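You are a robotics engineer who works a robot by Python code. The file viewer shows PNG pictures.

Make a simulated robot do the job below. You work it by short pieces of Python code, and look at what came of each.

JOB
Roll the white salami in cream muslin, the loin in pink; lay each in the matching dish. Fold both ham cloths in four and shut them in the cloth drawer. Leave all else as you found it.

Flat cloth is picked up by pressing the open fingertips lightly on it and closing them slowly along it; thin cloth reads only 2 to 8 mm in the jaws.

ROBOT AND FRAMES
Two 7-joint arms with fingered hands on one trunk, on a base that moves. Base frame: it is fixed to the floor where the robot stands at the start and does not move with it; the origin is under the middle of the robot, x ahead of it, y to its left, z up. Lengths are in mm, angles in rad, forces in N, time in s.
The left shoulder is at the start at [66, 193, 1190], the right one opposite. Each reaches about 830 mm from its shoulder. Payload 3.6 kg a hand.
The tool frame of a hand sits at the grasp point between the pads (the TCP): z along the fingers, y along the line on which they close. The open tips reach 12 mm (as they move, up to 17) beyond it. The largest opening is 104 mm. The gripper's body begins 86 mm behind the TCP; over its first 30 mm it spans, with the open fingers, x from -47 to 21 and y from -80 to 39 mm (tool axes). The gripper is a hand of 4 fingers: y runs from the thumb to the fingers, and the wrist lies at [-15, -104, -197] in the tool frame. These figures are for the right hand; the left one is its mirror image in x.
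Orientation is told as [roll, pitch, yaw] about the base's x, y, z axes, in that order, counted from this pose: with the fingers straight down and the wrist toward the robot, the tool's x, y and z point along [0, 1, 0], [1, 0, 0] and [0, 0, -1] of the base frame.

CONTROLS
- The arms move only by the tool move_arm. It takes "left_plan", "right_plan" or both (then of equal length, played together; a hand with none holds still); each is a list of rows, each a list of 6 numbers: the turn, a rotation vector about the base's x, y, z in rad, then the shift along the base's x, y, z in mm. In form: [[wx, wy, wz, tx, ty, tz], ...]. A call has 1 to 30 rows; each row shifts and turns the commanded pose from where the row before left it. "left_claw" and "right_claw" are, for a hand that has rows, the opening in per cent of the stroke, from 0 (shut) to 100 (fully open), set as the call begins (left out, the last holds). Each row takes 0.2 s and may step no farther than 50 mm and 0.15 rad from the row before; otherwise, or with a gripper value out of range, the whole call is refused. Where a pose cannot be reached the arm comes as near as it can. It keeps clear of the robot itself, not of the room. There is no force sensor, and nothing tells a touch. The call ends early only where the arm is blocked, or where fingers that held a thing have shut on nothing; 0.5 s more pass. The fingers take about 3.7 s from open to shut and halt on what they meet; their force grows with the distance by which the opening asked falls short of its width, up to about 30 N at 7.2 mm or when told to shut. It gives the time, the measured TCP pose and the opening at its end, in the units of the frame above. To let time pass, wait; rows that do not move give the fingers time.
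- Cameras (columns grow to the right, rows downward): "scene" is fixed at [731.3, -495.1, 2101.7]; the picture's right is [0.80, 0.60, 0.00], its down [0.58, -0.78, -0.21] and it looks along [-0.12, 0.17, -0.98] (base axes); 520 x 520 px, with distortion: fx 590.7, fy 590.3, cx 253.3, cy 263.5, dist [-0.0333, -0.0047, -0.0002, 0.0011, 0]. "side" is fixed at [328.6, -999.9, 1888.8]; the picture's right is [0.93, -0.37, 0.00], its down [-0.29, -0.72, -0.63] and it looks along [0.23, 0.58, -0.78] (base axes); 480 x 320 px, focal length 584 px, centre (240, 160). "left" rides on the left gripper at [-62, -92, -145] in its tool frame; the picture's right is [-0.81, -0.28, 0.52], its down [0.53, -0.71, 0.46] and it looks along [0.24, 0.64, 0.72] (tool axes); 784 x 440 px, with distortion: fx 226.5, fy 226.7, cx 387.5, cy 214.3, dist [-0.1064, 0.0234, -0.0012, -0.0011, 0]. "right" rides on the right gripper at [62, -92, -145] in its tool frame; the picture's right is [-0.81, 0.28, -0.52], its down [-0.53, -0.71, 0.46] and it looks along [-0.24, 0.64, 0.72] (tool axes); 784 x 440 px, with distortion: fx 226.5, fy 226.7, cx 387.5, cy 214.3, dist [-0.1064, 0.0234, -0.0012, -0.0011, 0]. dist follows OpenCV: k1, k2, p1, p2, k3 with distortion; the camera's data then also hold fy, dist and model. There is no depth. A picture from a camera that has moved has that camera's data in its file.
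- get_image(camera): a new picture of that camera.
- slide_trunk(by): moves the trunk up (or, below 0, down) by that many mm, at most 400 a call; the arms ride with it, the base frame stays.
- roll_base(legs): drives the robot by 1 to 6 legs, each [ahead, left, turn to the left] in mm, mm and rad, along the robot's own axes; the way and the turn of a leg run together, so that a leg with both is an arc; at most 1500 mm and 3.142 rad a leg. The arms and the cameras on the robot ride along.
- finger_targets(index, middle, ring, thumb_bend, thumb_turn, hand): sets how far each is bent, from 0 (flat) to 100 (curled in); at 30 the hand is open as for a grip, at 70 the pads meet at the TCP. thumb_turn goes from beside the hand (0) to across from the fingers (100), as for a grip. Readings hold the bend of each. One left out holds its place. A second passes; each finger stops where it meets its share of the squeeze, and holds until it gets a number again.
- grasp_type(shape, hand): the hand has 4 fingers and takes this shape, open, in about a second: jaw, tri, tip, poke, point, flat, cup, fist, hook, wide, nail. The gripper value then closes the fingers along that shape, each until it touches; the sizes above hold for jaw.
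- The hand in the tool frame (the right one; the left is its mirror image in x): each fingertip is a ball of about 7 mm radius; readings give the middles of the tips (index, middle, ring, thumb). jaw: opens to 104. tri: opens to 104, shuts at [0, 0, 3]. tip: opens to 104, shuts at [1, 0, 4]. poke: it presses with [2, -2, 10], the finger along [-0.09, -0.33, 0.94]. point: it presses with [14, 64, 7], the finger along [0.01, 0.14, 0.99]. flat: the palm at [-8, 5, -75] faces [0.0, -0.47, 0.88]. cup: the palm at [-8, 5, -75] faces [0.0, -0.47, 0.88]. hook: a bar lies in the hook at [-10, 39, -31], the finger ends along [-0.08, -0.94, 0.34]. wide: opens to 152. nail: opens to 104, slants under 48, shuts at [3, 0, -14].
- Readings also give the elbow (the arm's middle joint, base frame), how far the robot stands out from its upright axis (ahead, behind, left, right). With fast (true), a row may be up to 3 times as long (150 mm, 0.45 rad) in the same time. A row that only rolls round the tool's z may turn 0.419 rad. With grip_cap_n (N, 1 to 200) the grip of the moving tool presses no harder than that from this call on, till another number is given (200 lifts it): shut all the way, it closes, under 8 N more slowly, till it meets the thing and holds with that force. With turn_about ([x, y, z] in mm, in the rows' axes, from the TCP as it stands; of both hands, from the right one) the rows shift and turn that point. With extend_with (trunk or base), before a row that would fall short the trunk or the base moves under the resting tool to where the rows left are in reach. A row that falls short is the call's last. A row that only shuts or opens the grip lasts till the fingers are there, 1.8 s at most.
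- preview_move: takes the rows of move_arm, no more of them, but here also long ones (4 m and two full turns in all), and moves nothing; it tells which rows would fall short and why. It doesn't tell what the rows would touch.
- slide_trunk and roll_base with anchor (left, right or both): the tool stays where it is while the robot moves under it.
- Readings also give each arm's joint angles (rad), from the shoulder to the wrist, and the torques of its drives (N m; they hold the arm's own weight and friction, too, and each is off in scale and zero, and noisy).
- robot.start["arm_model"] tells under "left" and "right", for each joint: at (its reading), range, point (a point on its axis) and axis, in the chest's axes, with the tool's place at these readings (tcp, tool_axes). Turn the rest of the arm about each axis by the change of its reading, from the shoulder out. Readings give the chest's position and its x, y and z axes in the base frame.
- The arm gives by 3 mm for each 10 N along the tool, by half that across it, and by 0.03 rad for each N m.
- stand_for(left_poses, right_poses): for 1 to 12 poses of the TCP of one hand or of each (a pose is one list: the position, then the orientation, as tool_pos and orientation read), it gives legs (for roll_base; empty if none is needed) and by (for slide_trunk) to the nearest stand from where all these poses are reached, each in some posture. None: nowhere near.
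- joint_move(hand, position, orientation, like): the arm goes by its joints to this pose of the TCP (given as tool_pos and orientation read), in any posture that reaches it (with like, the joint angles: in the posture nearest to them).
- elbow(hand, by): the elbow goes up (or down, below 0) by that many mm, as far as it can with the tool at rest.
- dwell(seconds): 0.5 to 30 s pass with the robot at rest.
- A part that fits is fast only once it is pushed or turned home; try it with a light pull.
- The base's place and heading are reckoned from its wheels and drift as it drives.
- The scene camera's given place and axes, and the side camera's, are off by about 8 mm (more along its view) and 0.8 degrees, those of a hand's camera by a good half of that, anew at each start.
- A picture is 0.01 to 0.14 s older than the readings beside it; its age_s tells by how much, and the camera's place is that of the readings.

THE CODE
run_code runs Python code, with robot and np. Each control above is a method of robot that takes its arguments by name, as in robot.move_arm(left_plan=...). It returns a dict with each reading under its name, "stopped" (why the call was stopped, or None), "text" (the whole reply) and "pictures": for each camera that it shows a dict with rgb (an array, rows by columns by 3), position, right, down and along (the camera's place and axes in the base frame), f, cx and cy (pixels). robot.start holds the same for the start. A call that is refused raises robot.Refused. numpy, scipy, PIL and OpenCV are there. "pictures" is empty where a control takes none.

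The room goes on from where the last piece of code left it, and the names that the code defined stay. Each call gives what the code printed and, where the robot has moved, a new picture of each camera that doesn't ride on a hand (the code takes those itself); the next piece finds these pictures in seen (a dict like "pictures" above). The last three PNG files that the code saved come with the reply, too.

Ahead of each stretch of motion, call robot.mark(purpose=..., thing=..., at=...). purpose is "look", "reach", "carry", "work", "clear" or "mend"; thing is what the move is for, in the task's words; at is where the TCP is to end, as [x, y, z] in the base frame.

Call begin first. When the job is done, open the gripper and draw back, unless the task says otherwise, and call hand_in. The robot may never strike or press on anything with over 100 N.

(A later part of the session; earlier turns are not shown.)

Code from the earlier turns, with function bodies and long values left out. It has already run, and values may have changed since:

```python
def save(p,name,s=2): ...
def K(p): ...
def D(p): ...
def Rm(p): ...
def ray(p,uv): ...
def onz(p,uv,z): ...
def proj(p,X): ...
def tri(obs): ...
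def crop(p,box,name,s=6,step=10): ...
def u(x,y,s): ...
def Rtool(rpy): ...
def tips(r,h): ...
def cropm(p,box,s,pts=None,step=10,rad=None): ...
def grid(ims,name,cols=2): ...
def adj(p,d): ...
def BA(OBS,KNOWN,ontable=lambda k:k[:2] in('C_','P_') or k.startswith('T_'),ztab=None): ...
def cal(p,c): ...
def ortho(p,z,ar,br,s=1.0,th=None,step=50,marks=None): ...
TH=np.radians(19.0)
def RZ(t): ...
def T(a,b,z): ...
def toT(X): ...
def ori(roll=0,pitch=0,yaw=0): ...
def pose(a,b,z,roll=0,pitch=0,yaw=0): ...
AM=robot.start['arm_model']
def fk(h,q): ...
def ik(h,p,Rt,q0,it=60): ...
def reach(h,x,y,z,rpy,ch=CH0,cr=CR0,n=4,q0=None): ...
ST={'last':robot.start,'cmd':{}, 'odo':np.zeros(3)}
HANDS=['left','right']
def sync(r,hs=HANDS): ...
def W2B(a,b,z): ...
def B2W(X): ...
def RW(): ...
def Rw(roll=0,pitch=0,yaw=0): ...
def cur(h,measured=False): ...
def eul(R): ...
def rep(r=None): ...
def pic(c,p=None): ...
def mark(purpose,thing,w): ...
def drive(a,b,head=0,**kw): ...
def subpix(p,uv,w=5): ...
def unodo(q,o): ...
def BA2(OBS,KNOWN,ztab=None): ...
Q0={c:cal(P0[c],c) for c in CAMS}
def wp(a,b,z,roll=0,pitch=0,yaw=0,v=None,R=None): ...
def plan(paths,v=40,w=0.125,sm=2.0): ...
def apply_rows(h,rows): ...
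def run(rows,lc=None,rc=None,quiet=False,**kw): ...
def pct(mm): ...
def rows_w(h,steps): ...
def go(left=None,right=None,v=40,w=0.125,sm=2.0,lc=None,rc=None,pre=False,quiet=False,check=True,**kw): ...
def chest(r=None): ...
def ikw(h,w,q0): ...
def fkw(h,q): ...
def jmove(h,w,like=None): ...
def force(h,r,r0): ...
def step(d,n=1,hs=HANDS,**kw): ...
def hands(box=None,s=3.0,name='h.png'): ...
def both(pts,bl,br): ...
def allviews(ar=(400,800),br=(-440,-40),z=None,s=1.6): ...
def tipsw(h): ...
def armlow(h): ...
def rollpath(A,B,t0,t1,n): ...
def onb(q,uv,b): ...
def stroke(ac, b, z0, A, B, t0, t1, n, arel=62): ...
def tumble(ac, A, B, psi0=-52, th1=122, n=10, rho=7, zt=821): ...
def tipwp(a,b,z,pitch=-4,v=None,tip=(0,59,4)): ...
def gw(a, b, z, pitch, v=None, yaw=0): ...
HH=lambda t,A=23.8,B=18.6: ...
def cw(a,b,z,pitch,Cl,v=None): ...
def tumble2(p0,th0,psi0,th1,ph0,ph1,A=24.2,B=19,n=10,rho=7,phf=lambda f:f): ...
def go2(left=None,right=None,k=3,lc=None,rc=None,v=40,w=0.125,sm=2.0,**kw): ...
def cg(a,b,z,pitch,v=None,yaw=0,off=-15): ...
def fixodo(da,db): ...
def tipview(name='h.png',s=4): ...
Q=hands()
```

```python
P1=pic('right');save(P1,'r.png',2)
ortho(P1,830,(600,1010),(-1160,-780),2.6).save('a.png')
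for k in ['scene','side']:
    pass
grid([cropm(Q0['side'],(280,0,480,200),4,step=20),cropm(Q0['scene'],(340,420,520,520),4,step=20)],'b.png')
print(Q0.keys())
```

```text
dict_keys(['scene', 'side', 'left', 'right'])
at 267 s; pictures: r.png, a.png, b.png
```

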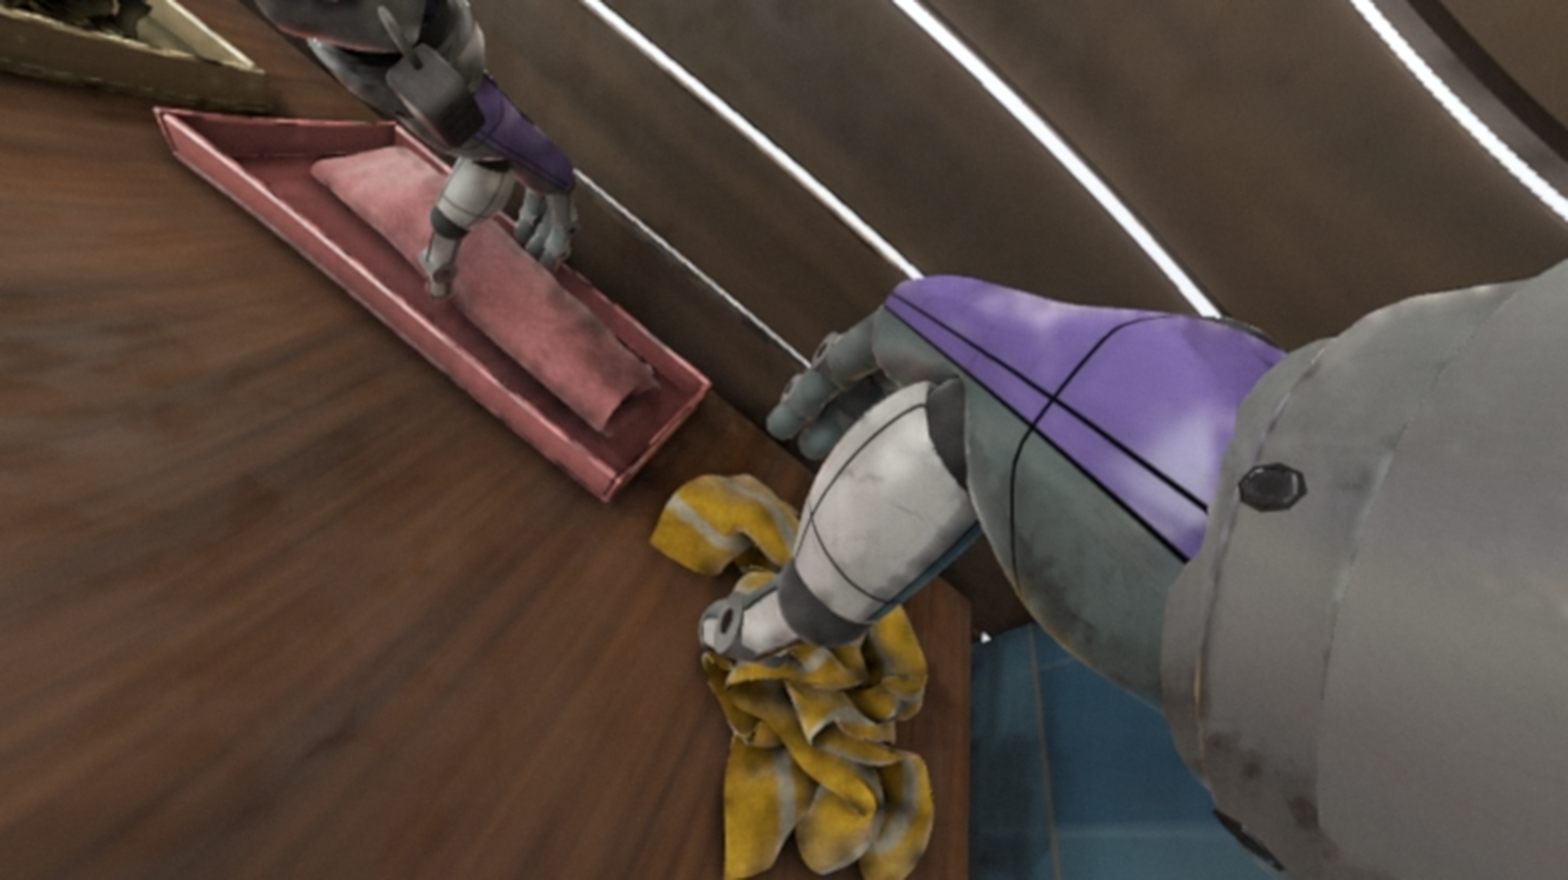

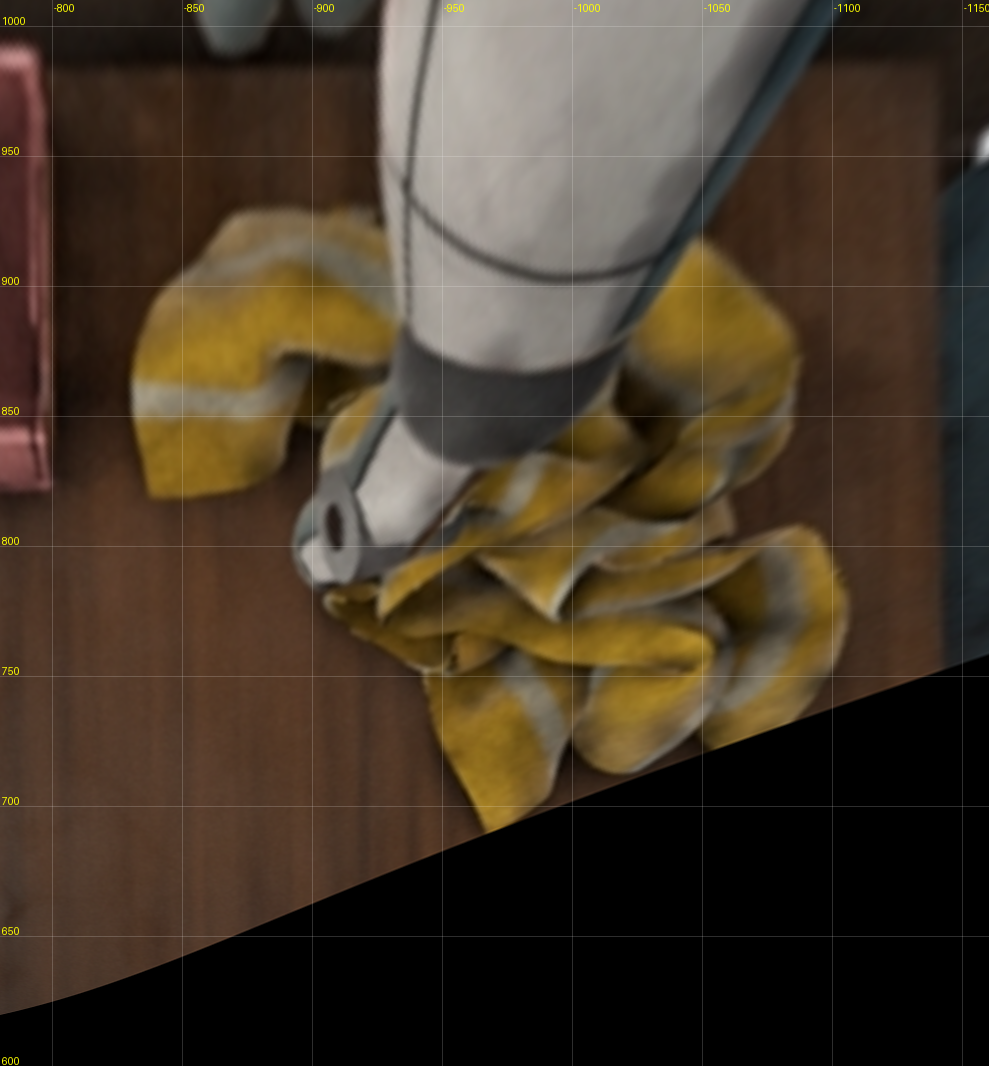

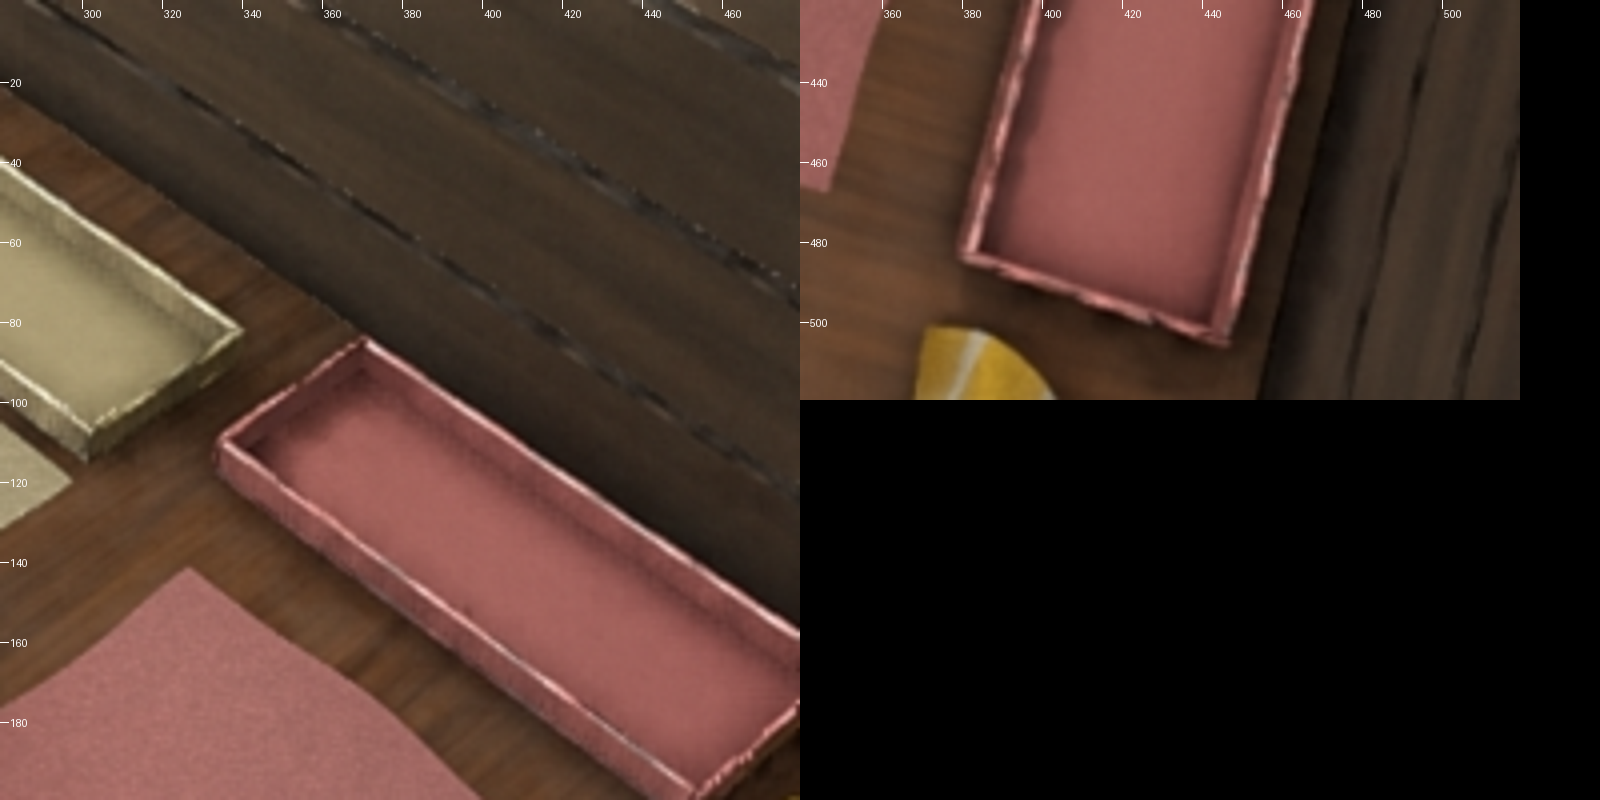

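```python
print(ST['last']['text'])
print(ST['odo'])
save(Q0['scene'],'s.png',2);save(Q0['side'],'b.png',3)
```

```text
time: 266.5
left_tool_pos: [1052.3, -290.4, 854.6]
left_orientation: [-0.002, -0.056, 0.25]
left_opening: 75.1
left_shape: jaw
left_bend: [42.0, 41.0, 41.0, 41.0, 99.0]
left_fingertips: [[-5.6, 44.4, 4.1], [11.5, 45.1, 3.6], [28.3, 44.4, -0.1], [-0.8, -46.0, 2.6]]
left_joint angles: [1.744, 0.019, -1.532, 0.731, 0.829, -0.855, 0.874]
left_joint torques: [25.39, -1.3, 2.54, 0.44, -0.22, 0.42, 0.16]
left_elbow: [665.0, -225.0, 1105.0]
right_tool_pos: [1004.1, -557.3, 975.3]
right_orientation: [0.005, -0.176, 0.504]
right_opening: 71.0
right_shape: jaw
right_bend: [42.0, 42.0, 42.0, 44.0, 99.0]
right_fingertips: [[6.4, 42.9, 4.2], [-10.6, 42.5, 4.0], [-28.2, 43.4, 0.1], [0.7, -44.1, 3.4]]
right_joint angles: [1.66, 1.166, -1.253, 1.93, 0.911, -0.934, 0.749]
right_joint torques: [11.72, 2.81, 7.35, 0.69, -0.41, 0.64, 0.05]
right_elbow: [732.0, -879.0, 1147.0]
left joints allow a turn about the tool's z of: [0.524, -0.524]
trunk travel left (down, up): [-423.0, 114.0]
robot x, y, heading: [377.8, -507.9, 0.348]
stands out: [780.0, 260.0, 260.0, 540.0]
chest position: [422.4, -492.6, 1200.4]
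chest axes: [[0.8445, 0.3044, -0.4407], [-0.3391, 0.9407, 0.0], [0.4145, 0.1494, 0.8977]]
[-1.6  8.5 -0. ]
at 267 s; pictures: s.png, b.png
```

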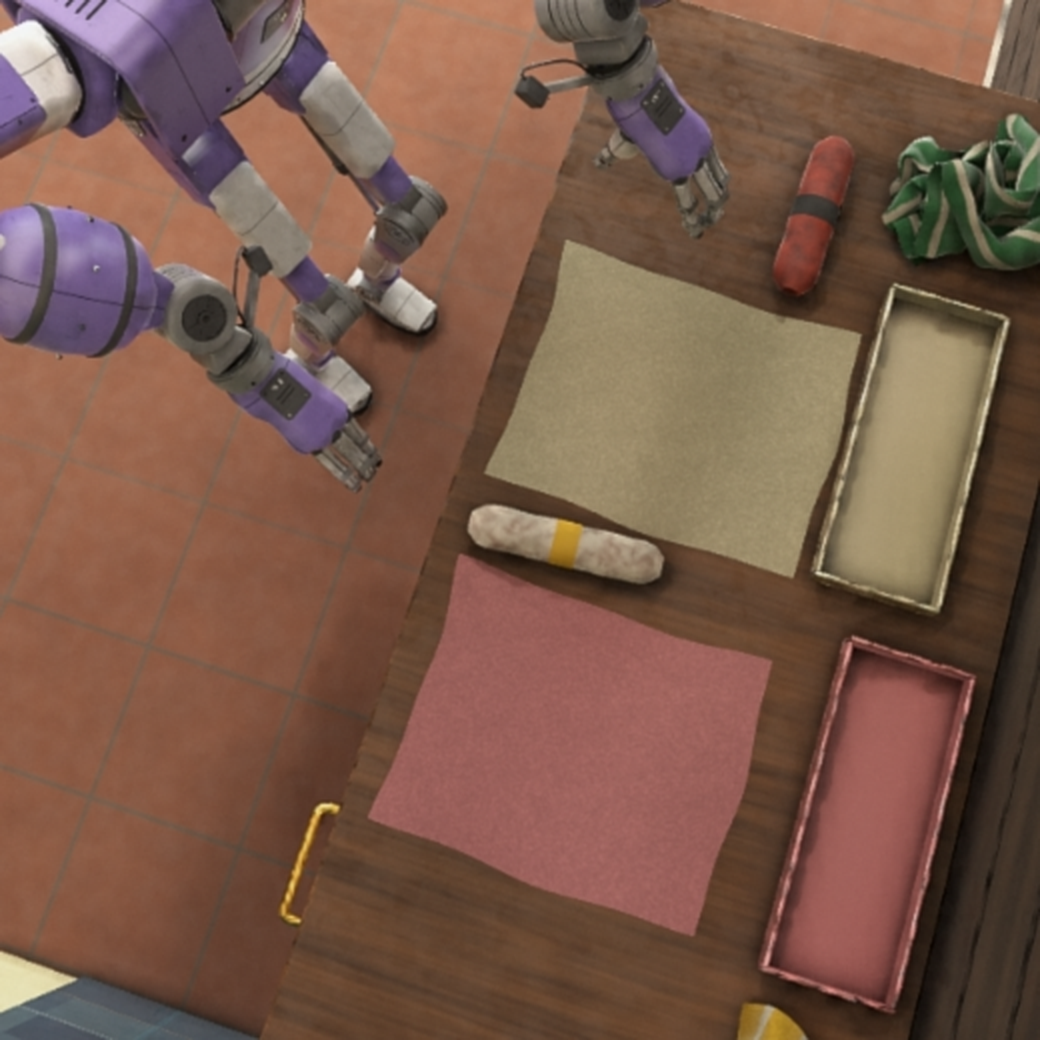

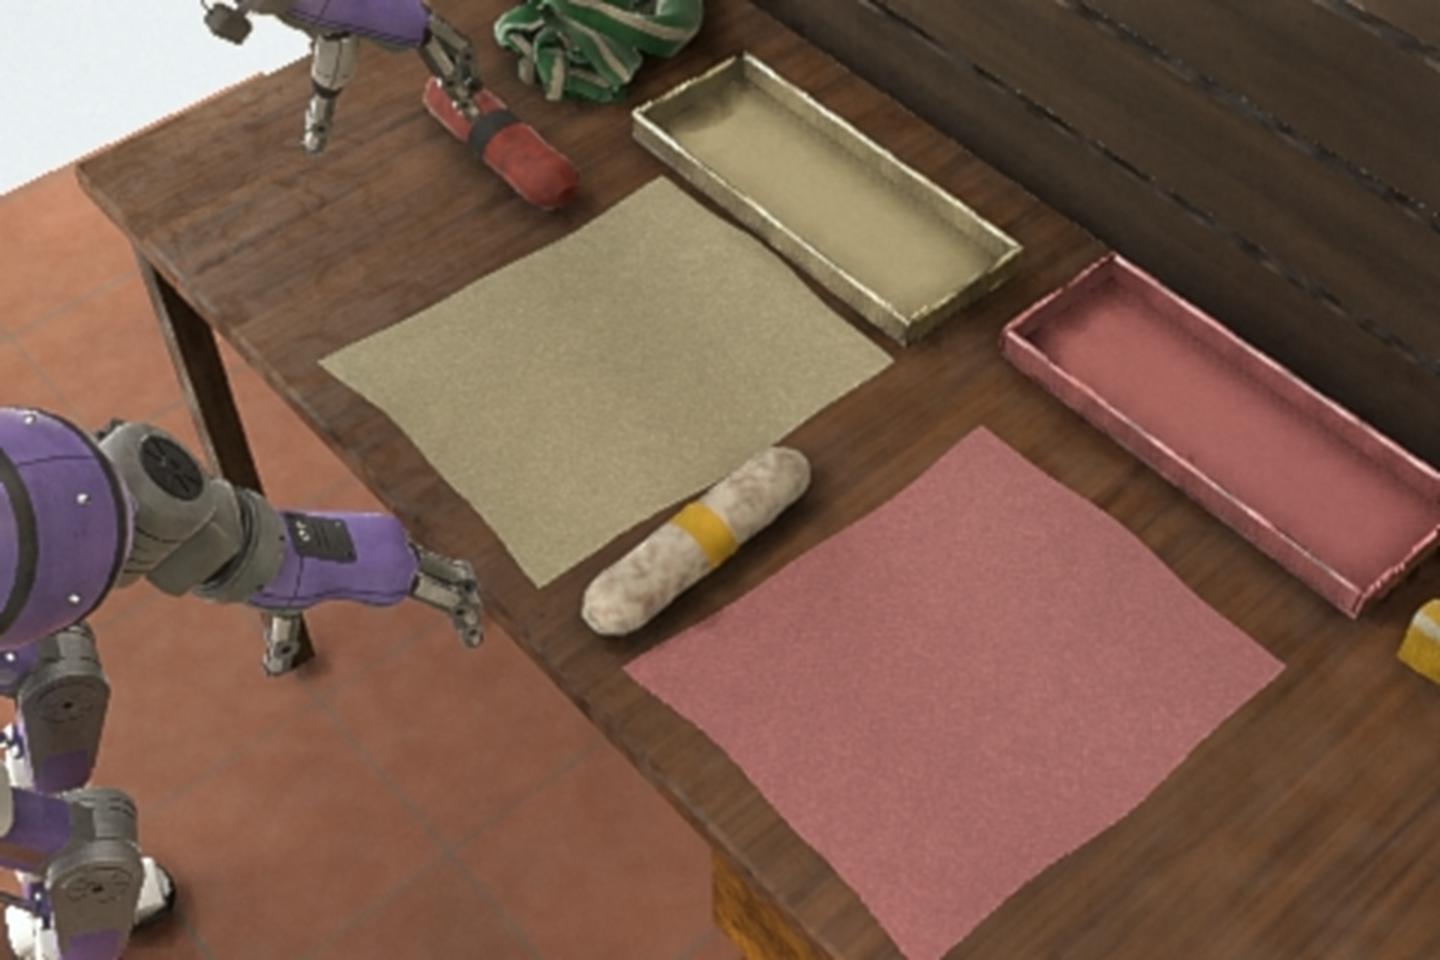

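```python
def ikb(h,w,base,q0=None):
    # IK as if the base stood at (a,b,head)
    x,y,t=ST['last']['robot x, y, heading'];b0=B2W([x,y,0]);h0=t-TH-ST['odo'][2]
    Rr=RZ(h0-np.radians(base[2]))
    p=b0+Rr@(w[0]-np.array([base[0],base[1],0]));R=Rr@w[1]
    q,ep,er=ikw(h,(p,R),ST['last'][h+'_joint angles'] if q0 is None else q0)
    P=fkw(h,q)[2];P=(P-b0)@Rr+np.array([base[0],base[1],0])
    return q,ep,er,P
print(np.array(AM['left']['range']))
for base in [(193,-611,1),(193,-660,0),(193,-690,0),(185,-650,-10),(175,-650,-20),(175,-690,-20)]:
    print('base',base)
    for yaw,p in [(0,(855,-855)),(-25,(852,-860)),(-45,(850,-866)),(-65,(846,-866)),(-85,(843,-865))]:
        q,ep,er,P=ikb('left',wp(*p,829,0,0,yaw),base);print('  L',yaw,round(ep,1),round(er,3),q.round(2),P[3].round())
    for yaw,p in [(23,(722,-975)),(-20,(725,-980))]:
        q,ep,er,P=ikb('right',wp(*p,829,0,0,yaw),base);print('  R',yaw,round(ep,1),round(er,3),q.round(2),P[3].round())
```

```text
[[-1.2  3. ]
 [-0.4  2.6]
 [-2.6  2.6]
 [ 0.   2.5]
 [-2.9  2.9]
 [-2.   2. ]
 [-3.   3. ]]
base (193, -611, 1)
  L 0 73.8 0.115 [ 1.7 -0.4 -1.7  0.5  0.8 -0.9  1.3] [ 525. -554. 1107.]
  L -25 62.0 0.069 [ 1.7 -0.4 -1.8  0.5  1.1 -0.7  0.7] [ 524. -554. 1106.]
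  L -45 97.5 0.073 [ 1.7 -0.4 -1.8  0.1  1.8 -0.6 -0.2] [ 517. -554. 1087.]
  L -65 107.0 0.103 [ 1.7 -0.2 -1.7  0.6  1.7 -0.6 -0.4] [ 535. -520. 1094.]
  L -85 126.8 0.095 [ 1.6 -0.4 -1.3  0.1  1.7 -0.9 -1.2] [ 521. -554. 1096.]
  R 23 0.0 0.0 [ 1.5  1.3 -1.4  1.6  1.5 -0.6 -0.1] [  370. -1091.  1134.]
  R -20 0.1 0.0 [ 1.4  1.2 -1.3  1.8  0.7 -0.9  1.2] [  378. -1085.  1119.]
base (193, -660, 0)
  L 0 31.9 0.062 [ 1.7 -0.4 -1.6  0.5  0.7 -0.9  1.1] [ 523. -609. 1099.]
  L -25 38.0 0.017 [ 1.7 -0.4 -1.9  0.1  1.6 -0.7  0.3] [ 519. -608. 1088.]
  L -45 94.1 0.112 [ 1.7 -0.2 -1.8  0.5  1.6 -0.6  0. ] [ 538. -574. 1097.]
  L -65 73.0 0.047 [ 1.7 -0.4 -1.4  0.1  1.7 -0.8 -0.9] [ 523. -609. 1100.]
  L -85 90.7 0.054 [ 1.6 -0.2 -1.3  0.5  1.6 -1.  -1. ] [ 537. -559. 1081.]
  R 23 0.0 0.0 [ 1.5  1.2 -1.4  1.7  1.2 -0.6  0.2] [  380. -1134.  1124.]
  R -20 0.0 0.0 [ 1.4  1.1 -1.3  1.8  0.6 -1.1  1.3] [  395. -1121.  1104.]
base (193, -690, 0)
  L 0 17.1 0.033 [ 1.7 -0.4 -1.6  0.4  0.8 -0.9  1.1] [ 523. -639. 1100.]
  L -25 8.1 0.014 [ 1.7 -0.4 -1.6  0.3  1.1 -0.7  0.4] [ 524. -639. 1103.]
  L -45 57.2 0.068 [ 1.7 -0.2 -1.7  0.5  1.6 -0.6 -0.1] [ 539. -603. 1101.]
  L -65 43.7 0.033 [ 1.7 -0.4 -1.4  0.2  1.8 -0.8 -0.9] [ 526. -635. 1102.]
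  L -85 73.3 0.014 [ 1.6 -0.2 -1.3  0.5  1.6 -1.  -1.1] [ 539. -586. 1083.]
  R 23 0.0 0.0 [ 1.5  1.2 -1.4  1.7  1.1 -0.6  0.3] [  389. -1158.  1118.]
  R -20 0.0 0.0 [ 1.4  1.1 -1.4  1.9  0.6 -1.2  1.4] [  408. -1141.  1096.]
base (185, -650, -10)
  L 0 19.7 0.008 [ 1.7 -0.4 -1.8  0.1  1.1 -0.8  0.9] [ 519. -657. 1099.]
  L -25 2.5 0.004 [ 1.7 -0.3 -1.5  0.2  1.1 -0.7  0.4] [ 531. -643. 1106.]
  L -45 15.1 0.004 [ 1.7 -0.2 -1.6  0.3  1.4 -0.7 -0.1] [ 548. -612. 1101.]
  L -65 38.0 0.018 [ 1.7 -0.2 -1.4  0.1  1.8 -0.8 -0.8] [ 541. -626. 1103.]
  L -85 63.8 0.016 [ 1.6 -0.1 -1.3  0.5  1.7 -1.  -1. ] [ 559. -577. 1086.]
  R 23 0.2 0.0 [ 1.6  0.9 -1.4  1.5  1.3 -0.7  0. ] [  366. -1113.  1104.]
  R -20 0.0 0.0 [ 1.5  0.8 -1.4  1.6  0.6 -1.1  1.2] [  375. -1098.  1082.]
base (175, -650, -20)
  L 0 0.1 0.0 [ 1.7 -0.  -1.5  0.6  0.7 -1.   1.2] [ 570. -625. 1098.]
  L -25 0.2 0.0 [ 1.7  0.1 -1.5  0.8  0.9 -0.8  0.8] [ 586. -584. 1096.]
  L -45 0.0 0.0 [ 1.7  0.1 -1.5  0.6  1.2 -0.7  0.1] [ 585. -585. 1095.]
  L -65 1.1 0.002 [ 1.7 -0.  -1.3  0.2  1.7 -0.8 -0.8] [ 568. -634. 1106.]
  L -85 36.1 0.017 [ 1.7 -0.1 -1.3  0.1  1.9 -1.  -1.2] [ 568. -635. 1106.]
  R 23 0.0 0.0 [ 1.6  0.6 -1.5  1.2  1.4 -0.7 -0.1] [  356. -1086.  1093.]
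  R -20 0.2 0.001 [ 1.6  0.6 -1.4  1.4  0.6 -1.1  1. ] [  359. -1072.  1071.]
base (175, -690, -20)
  L 0 0.0 0.0 [ 1.7  0.2 -1.6  0.9  0.7 -1.1  1.3] [ 590. -609. 1096.]
  L -25 0.0 0.0 [ 1.7  0.3 -1.5  1.   0.9 -0.8  0.8] [ 597. -576. 1095.]
  L -45 0.3 0.0 [ 1.7  0.3 -1.5  0.9  1.2 -0.7  0.2] [ 597. -573. 1095.]
  L -65 0.2 0.0 [ 1.7  0.2 -1.4  0.7  1.6 -0.8 -0.5] [ 594. -591. 1093.]
  L -85 14.4 0.005 [ 1.7 -0.  -1.2  0.1  1.9 -1.1 -1.3] [ 573. -669. 1113.]
  R 23 0.0 0.0 [ 1.6  0.6 -1.5  1.3  1.3 -0.7  0. ] [  363. -1118.  1089.]
  R -20 0.0 0.0 [ 1.6  0.5 -1.4  1.5  0.6 -1.1  1.1] [  371. -1098.  1065.]
at 267 s; pictures: none, as the robot has not moved
```

```python
save(Q0['right'],'r.png',2);save(pic('side'),'b.png',3)
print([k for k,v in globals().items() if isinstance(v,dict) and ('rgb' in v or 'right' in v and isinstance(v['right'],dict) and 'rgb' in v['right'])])
r=robot.stand_for(left_poses=[[*map(float,W2B(850,-866,829)),0,0,float(np.radians(-45)+TH)]],right_poses=[[*map(float,W2B(722,-975,829)),0,0,float(np.radians(23)+TH)]]);print(r['text'])
```

```text
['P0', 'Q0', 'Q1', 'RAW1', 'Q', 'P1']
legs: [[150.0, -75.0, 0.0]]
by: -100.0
at 267 s; pictures: scene, side, r.png, b.png
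```

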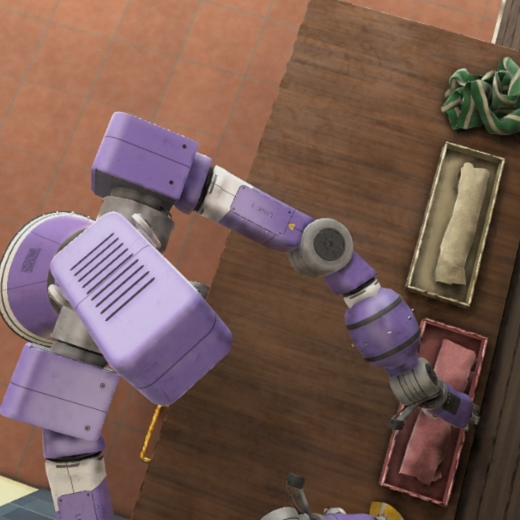

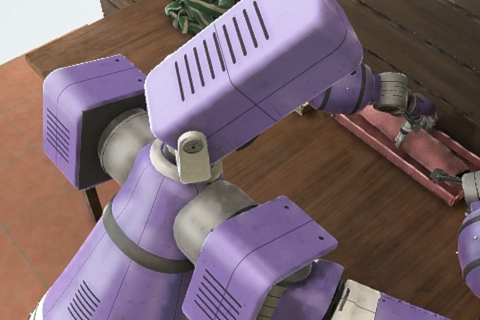

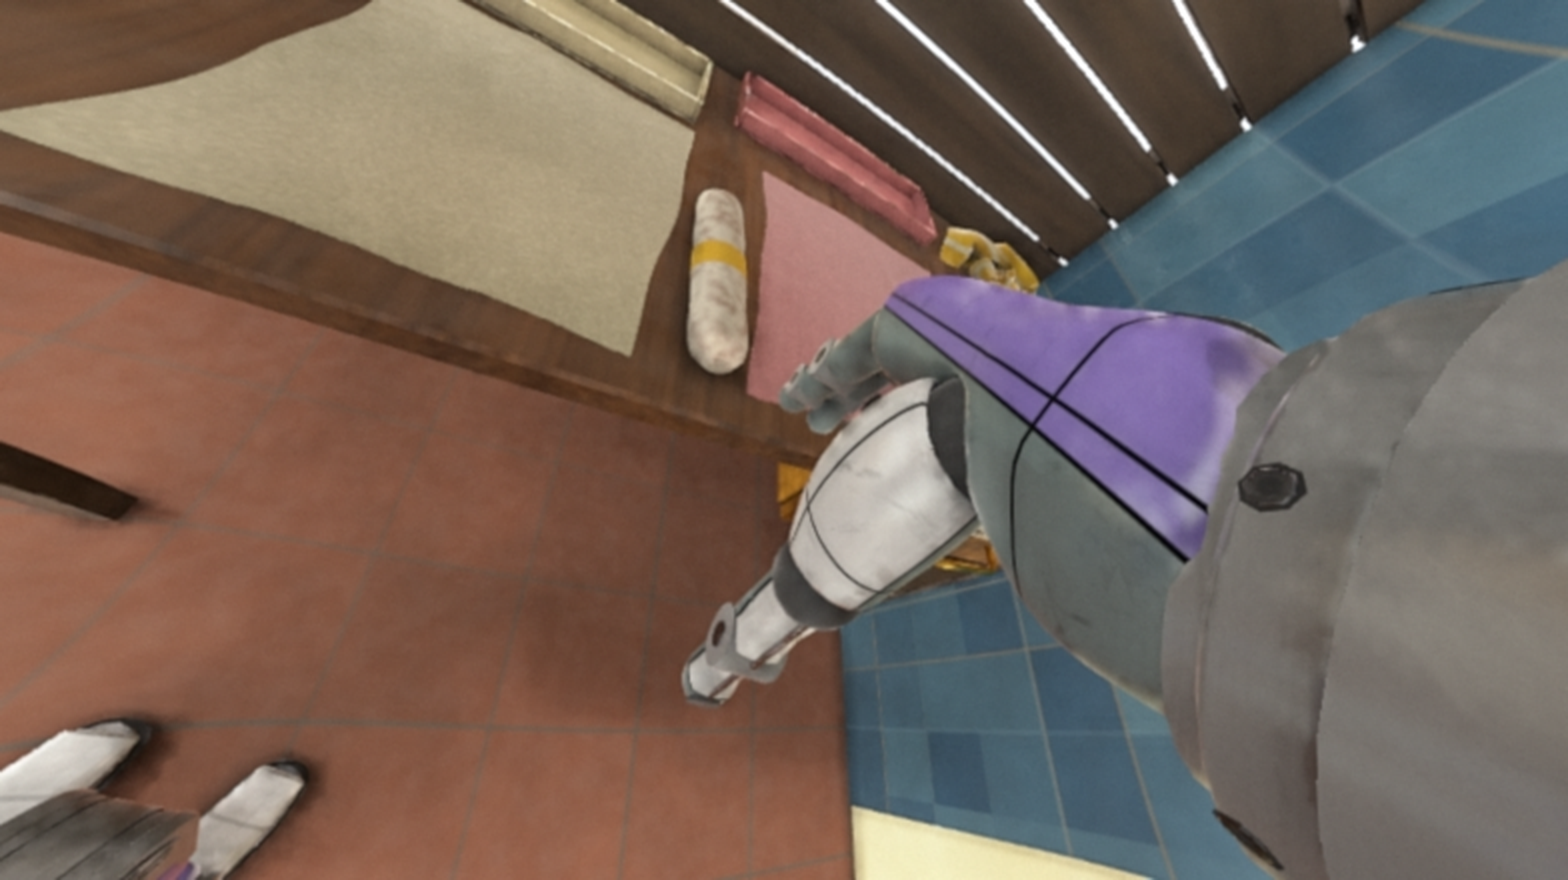

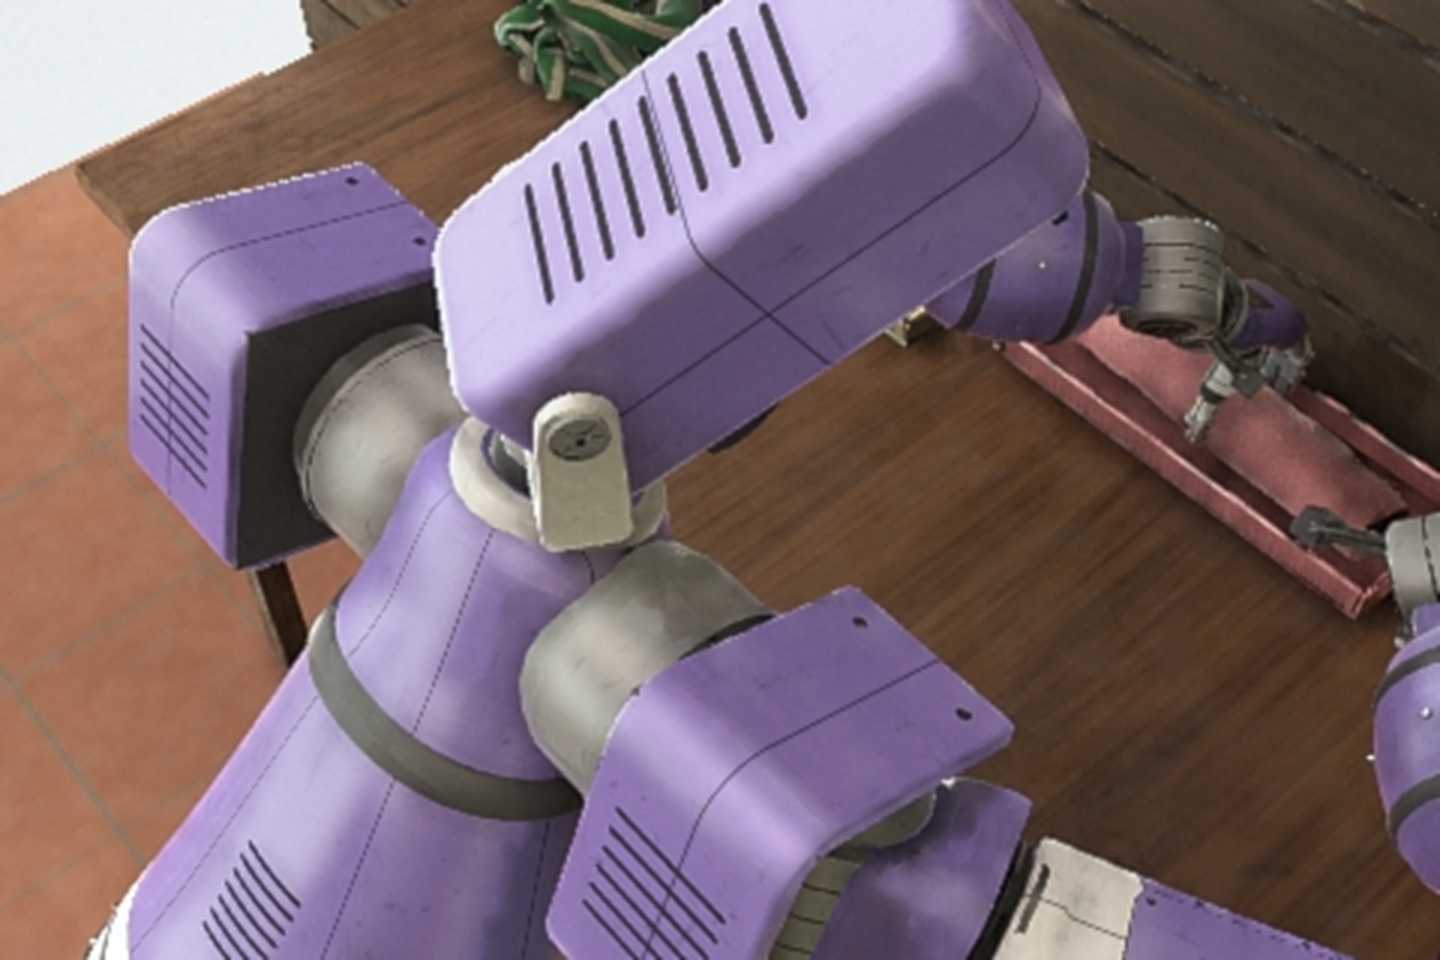

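```python
L=[wp(900,-622,905,0,-5,-5,v=25),wp(875,-665,950,0,-10,-18),wp(835,-735,950,0,-10,-30)]
R=[wp(755,-890,968,0,-8,13),wp(732,-940,955,0,-4,18),wp(712,-985,940,0,0,23)]
mark('clear','loin in pink muslin',(835,-735,950))
go2(left=L,right=R,k=3,lc=38,rc=38)
Q=hands()
```

```text
9 rows: every row is in reach
left [ 834.5 -735.6  950.9] [  0.4 -10.1 -29.9] err [-0.5 -0.6  0.9] [ 0.3 -0.3  0.2] open 40.5 bend [55.0, 55.0, 54.0, 54.0, 100.0] elbow [ 565. -412. 1145.]
right [ 711.  -985.4  941. ] [ 0.  -0.1 22.9] err [-1.  -0.4  1. ] [ 0.  -0.1 -0.1] open 38.1 bend [55.0, 55.0, 54.0, 56.0, 100.0] elbow [  340. -1106.  1167.]
t 269.2 base [ 192.9 -611.1] 1.2 chest [ 240.6 -610.9 1198.5] tilt 24.7
at 269 s; pictures: scene, side, h.png
```

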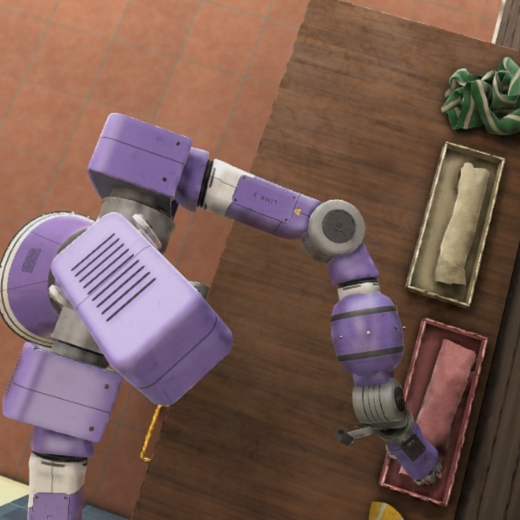

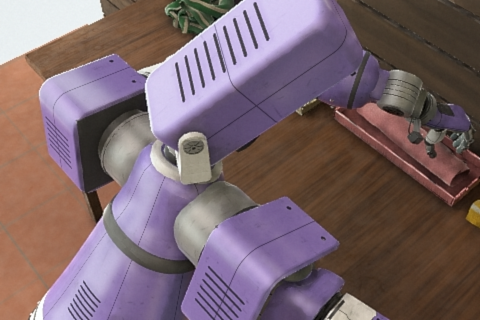

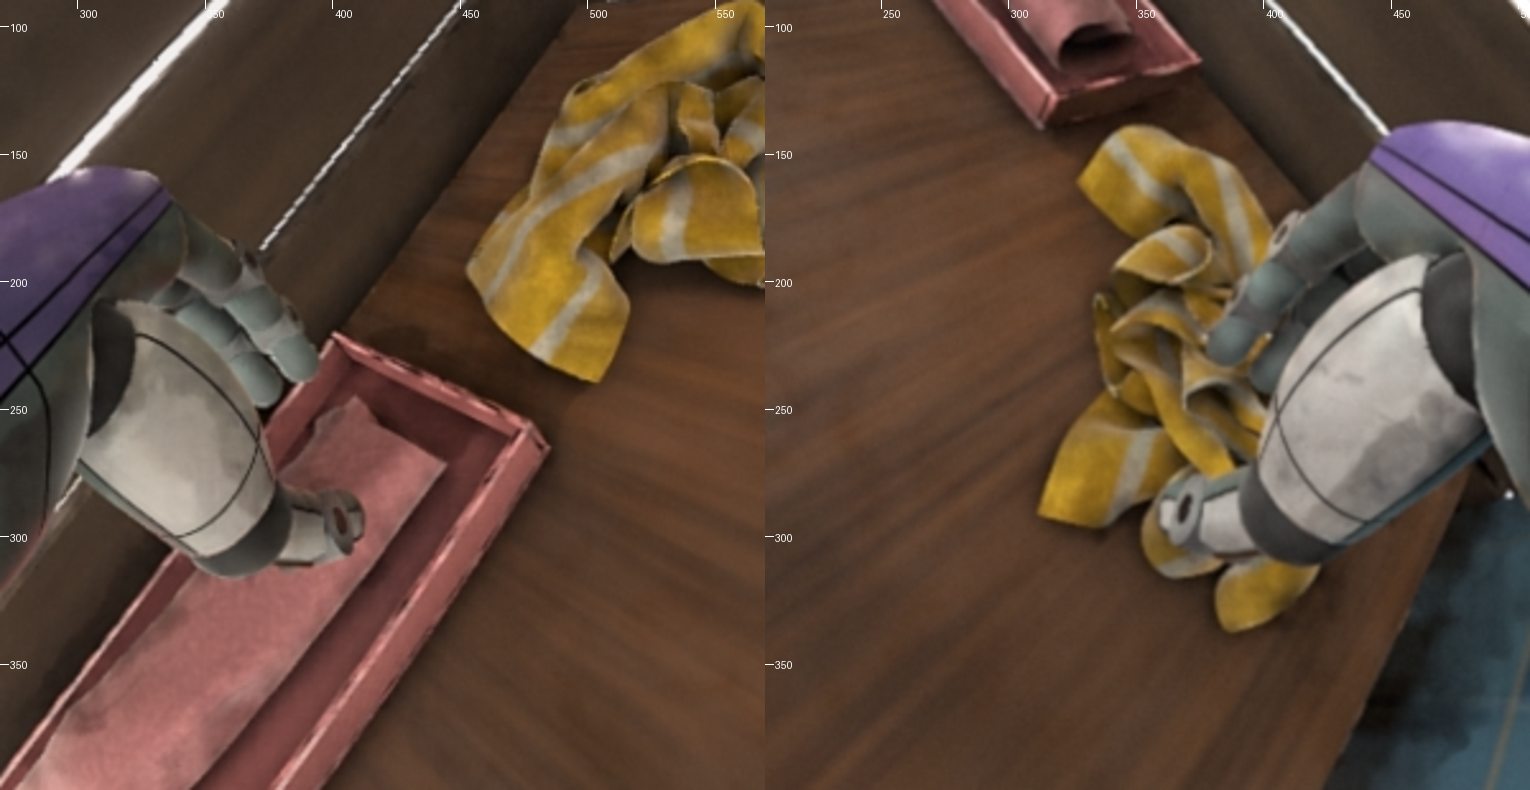

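```python
P2=Q
grid([cropm(Q['left'],(450,40,700,270),3.4,step=20),cropm(Q['right'],(290,120,470,350),3.4,step=20)],'h.png')
grid([ortho(Q[c],823,(660,980),(-1120,-800),2.5) for c in HANDS],'a.png')
grid([ortho(Q['left'],850,(800,1000),(-820,-420),2.5),ortho(pic('scene'),850,(800,1000),(-820,-420),2.5)],'b.png',cols=1)
```

```text
at 269 s; pictures: h.png, a.png, b.png
```

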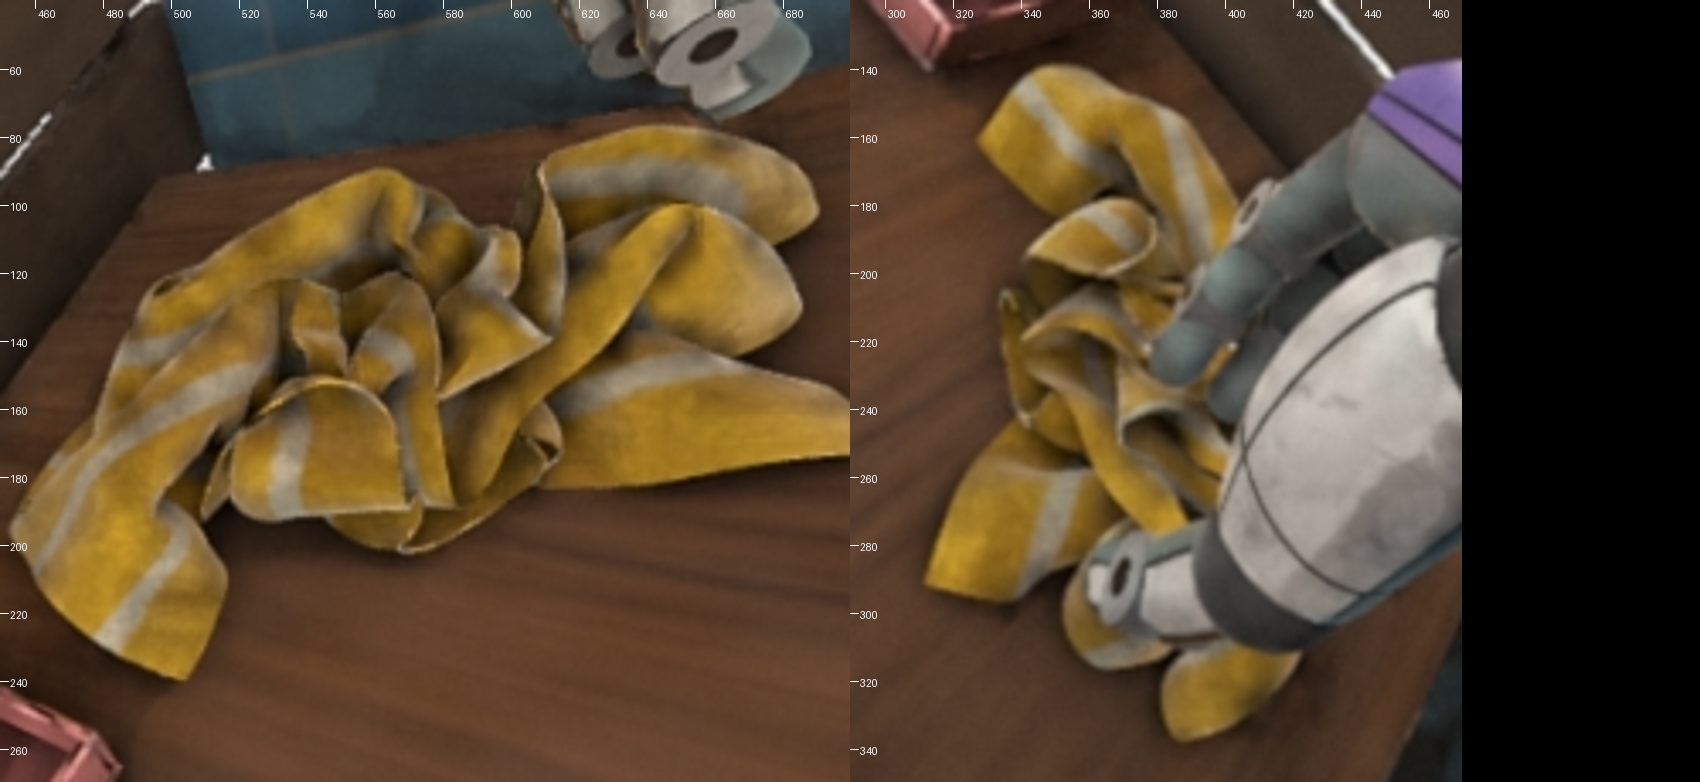

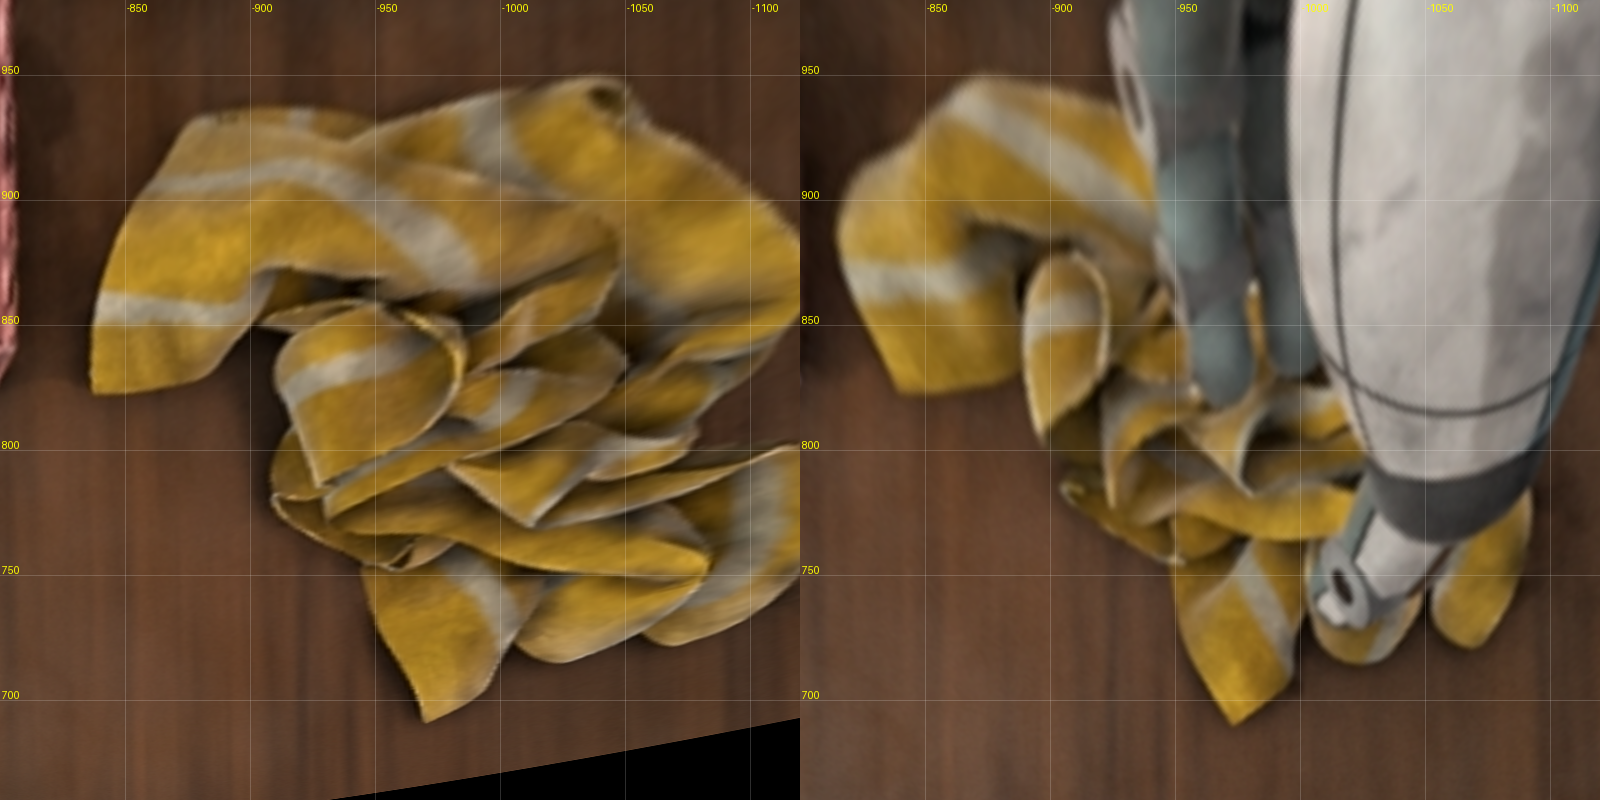

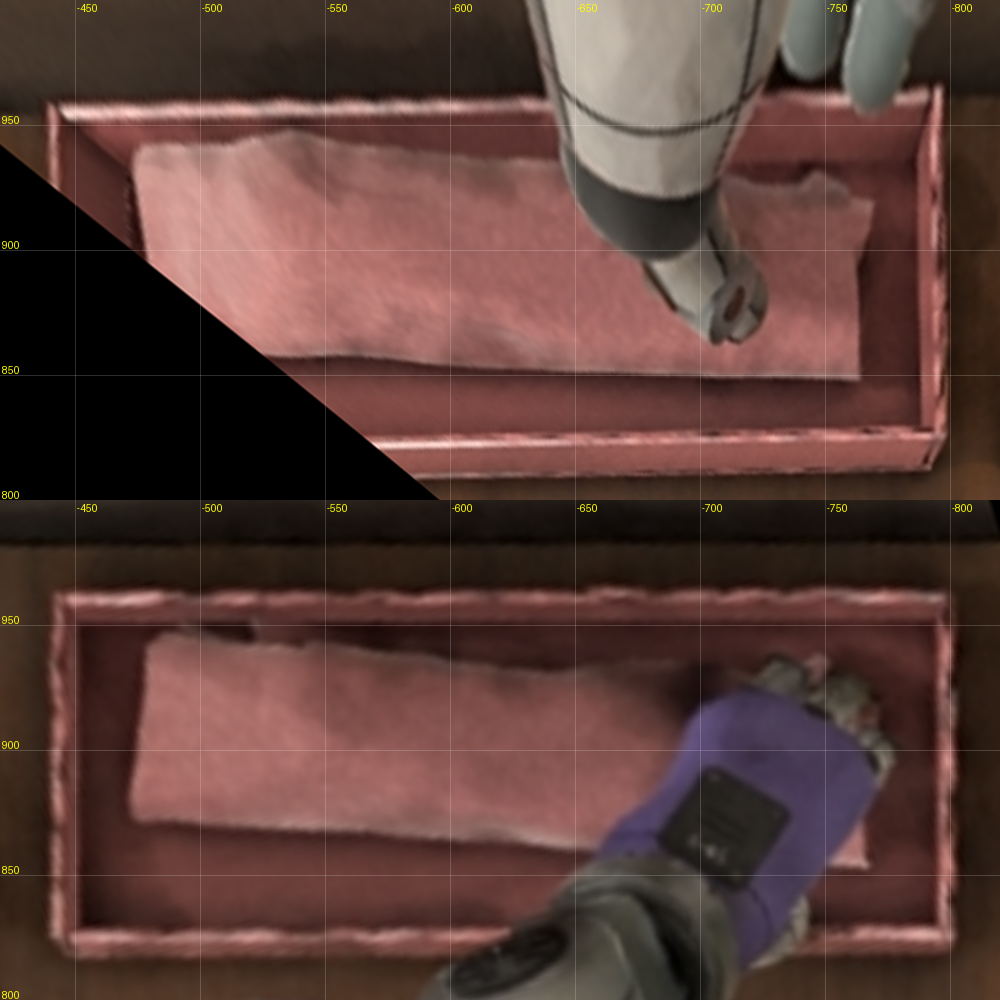

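```python
def t2(l,r,Q=None):
    Q=Q or P2
    x=tri([(Q['left'],l),(Q['right'],r)]);return x
for n,l,r in [('C1',(503.5,239),(327,160.5)),('C1 stripe end',(481,229),(340,143)),('C1 bend',(516,210),(351,183)),('C1 hood',(496,189),(368,163)),('C2',(718,167),(311.5,291)),('C2 stripe end',(678,148),(339,295)),('C2 edge',(610,183),(338,245)),('C3',(569,189),(342,196))]:
    x=t2(l,r);print(n,x, toT(x[0]) if isinstance(x,tuple) else toT(x))
print(proj(P2['left'],[T(691,-971,823)]))
```

```text
C1 (array([1052.9, -524.2,  821.7]), [0.4, 0.4]) [ 824.8 -838.5  821.7]
C1 stripe end (array([1069.6, -510.9,  845.1]), [1.4, 1.4]) [ 845.  -831.3  845.1]
C1 bend (array([1077.6, -565.2,  817.5]), [2.3, 2.3]) [ 834.9 -885.3  817.5]
C1 hood (array([1091.6, -558.1,  857.4]), [1.6, 1.6]) [ 850.4 -883.1  857.4]
C2 (array([ 968.1, -695.5,  827. ]), [0.1, 0.1]) [ 688.9 -972.8  827. ]
C2 stripe end (array([ 998.1, -710.8,  825.1]), [2.0, 2.0]) [ 712.3 -997.   825.1]
C2 edge (array([1021.4, -652.8,  817.2]), [0.6, 0.6]) [ 753.3 -949.7  817.2]
C3 (array([1031.1, -603. ,  852.8]), [2.2, 2.2]) [ 778.6 -905.9  852.8]
[[710.5 171.6]]
at 269 s; pictures: none, as the robot has not moved
```

```python
mark('reach','yellow ham cloth',(848,-856,829))
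drive(178,-675,-20,anchor='both')
Q=hands()
grid([ortho(Q[c],823,(660,980),(-1120,-800),2.5,marks=[(824.8,-838.5),(688.9,-972.8)]) for c in HANDS],'a.png')
print(ST['last']['left_joint angles'],ST['last']['right_joint angles'])
```

```text
left [ 834.9 -729.7  950.6] [  0.  -10.1 -29.6] err [0. 0. 0.] [0. 0. 0.] open 40.5 bend [55.0, 55.0, 54.0, 54.0, 100.0] elbow [ 588. -394. 1152.]
right [ 715.  -980.6  940.9] [ 0.2  0.  23.5] err [0. 0. 0.] [0. 0. 0.] open 38.1 bend [55.0, 55.0, 54.0, 56.0, 100.0] elbow [  352. -1132.  1127.]
t 272.8 base [ 179.  -679.8] -19.4 chest [ 222.7 -693.5 1200. ] tilt 26.2
[1.854, 0.836, -1.532, 1.682, 0.822, -0.897, 0.916] [1.745, 0.693, -1.309, 1.501, 1.335, -0.986, 0.028]
at 273 s; pictures: scene, side, h.png, a.png
```

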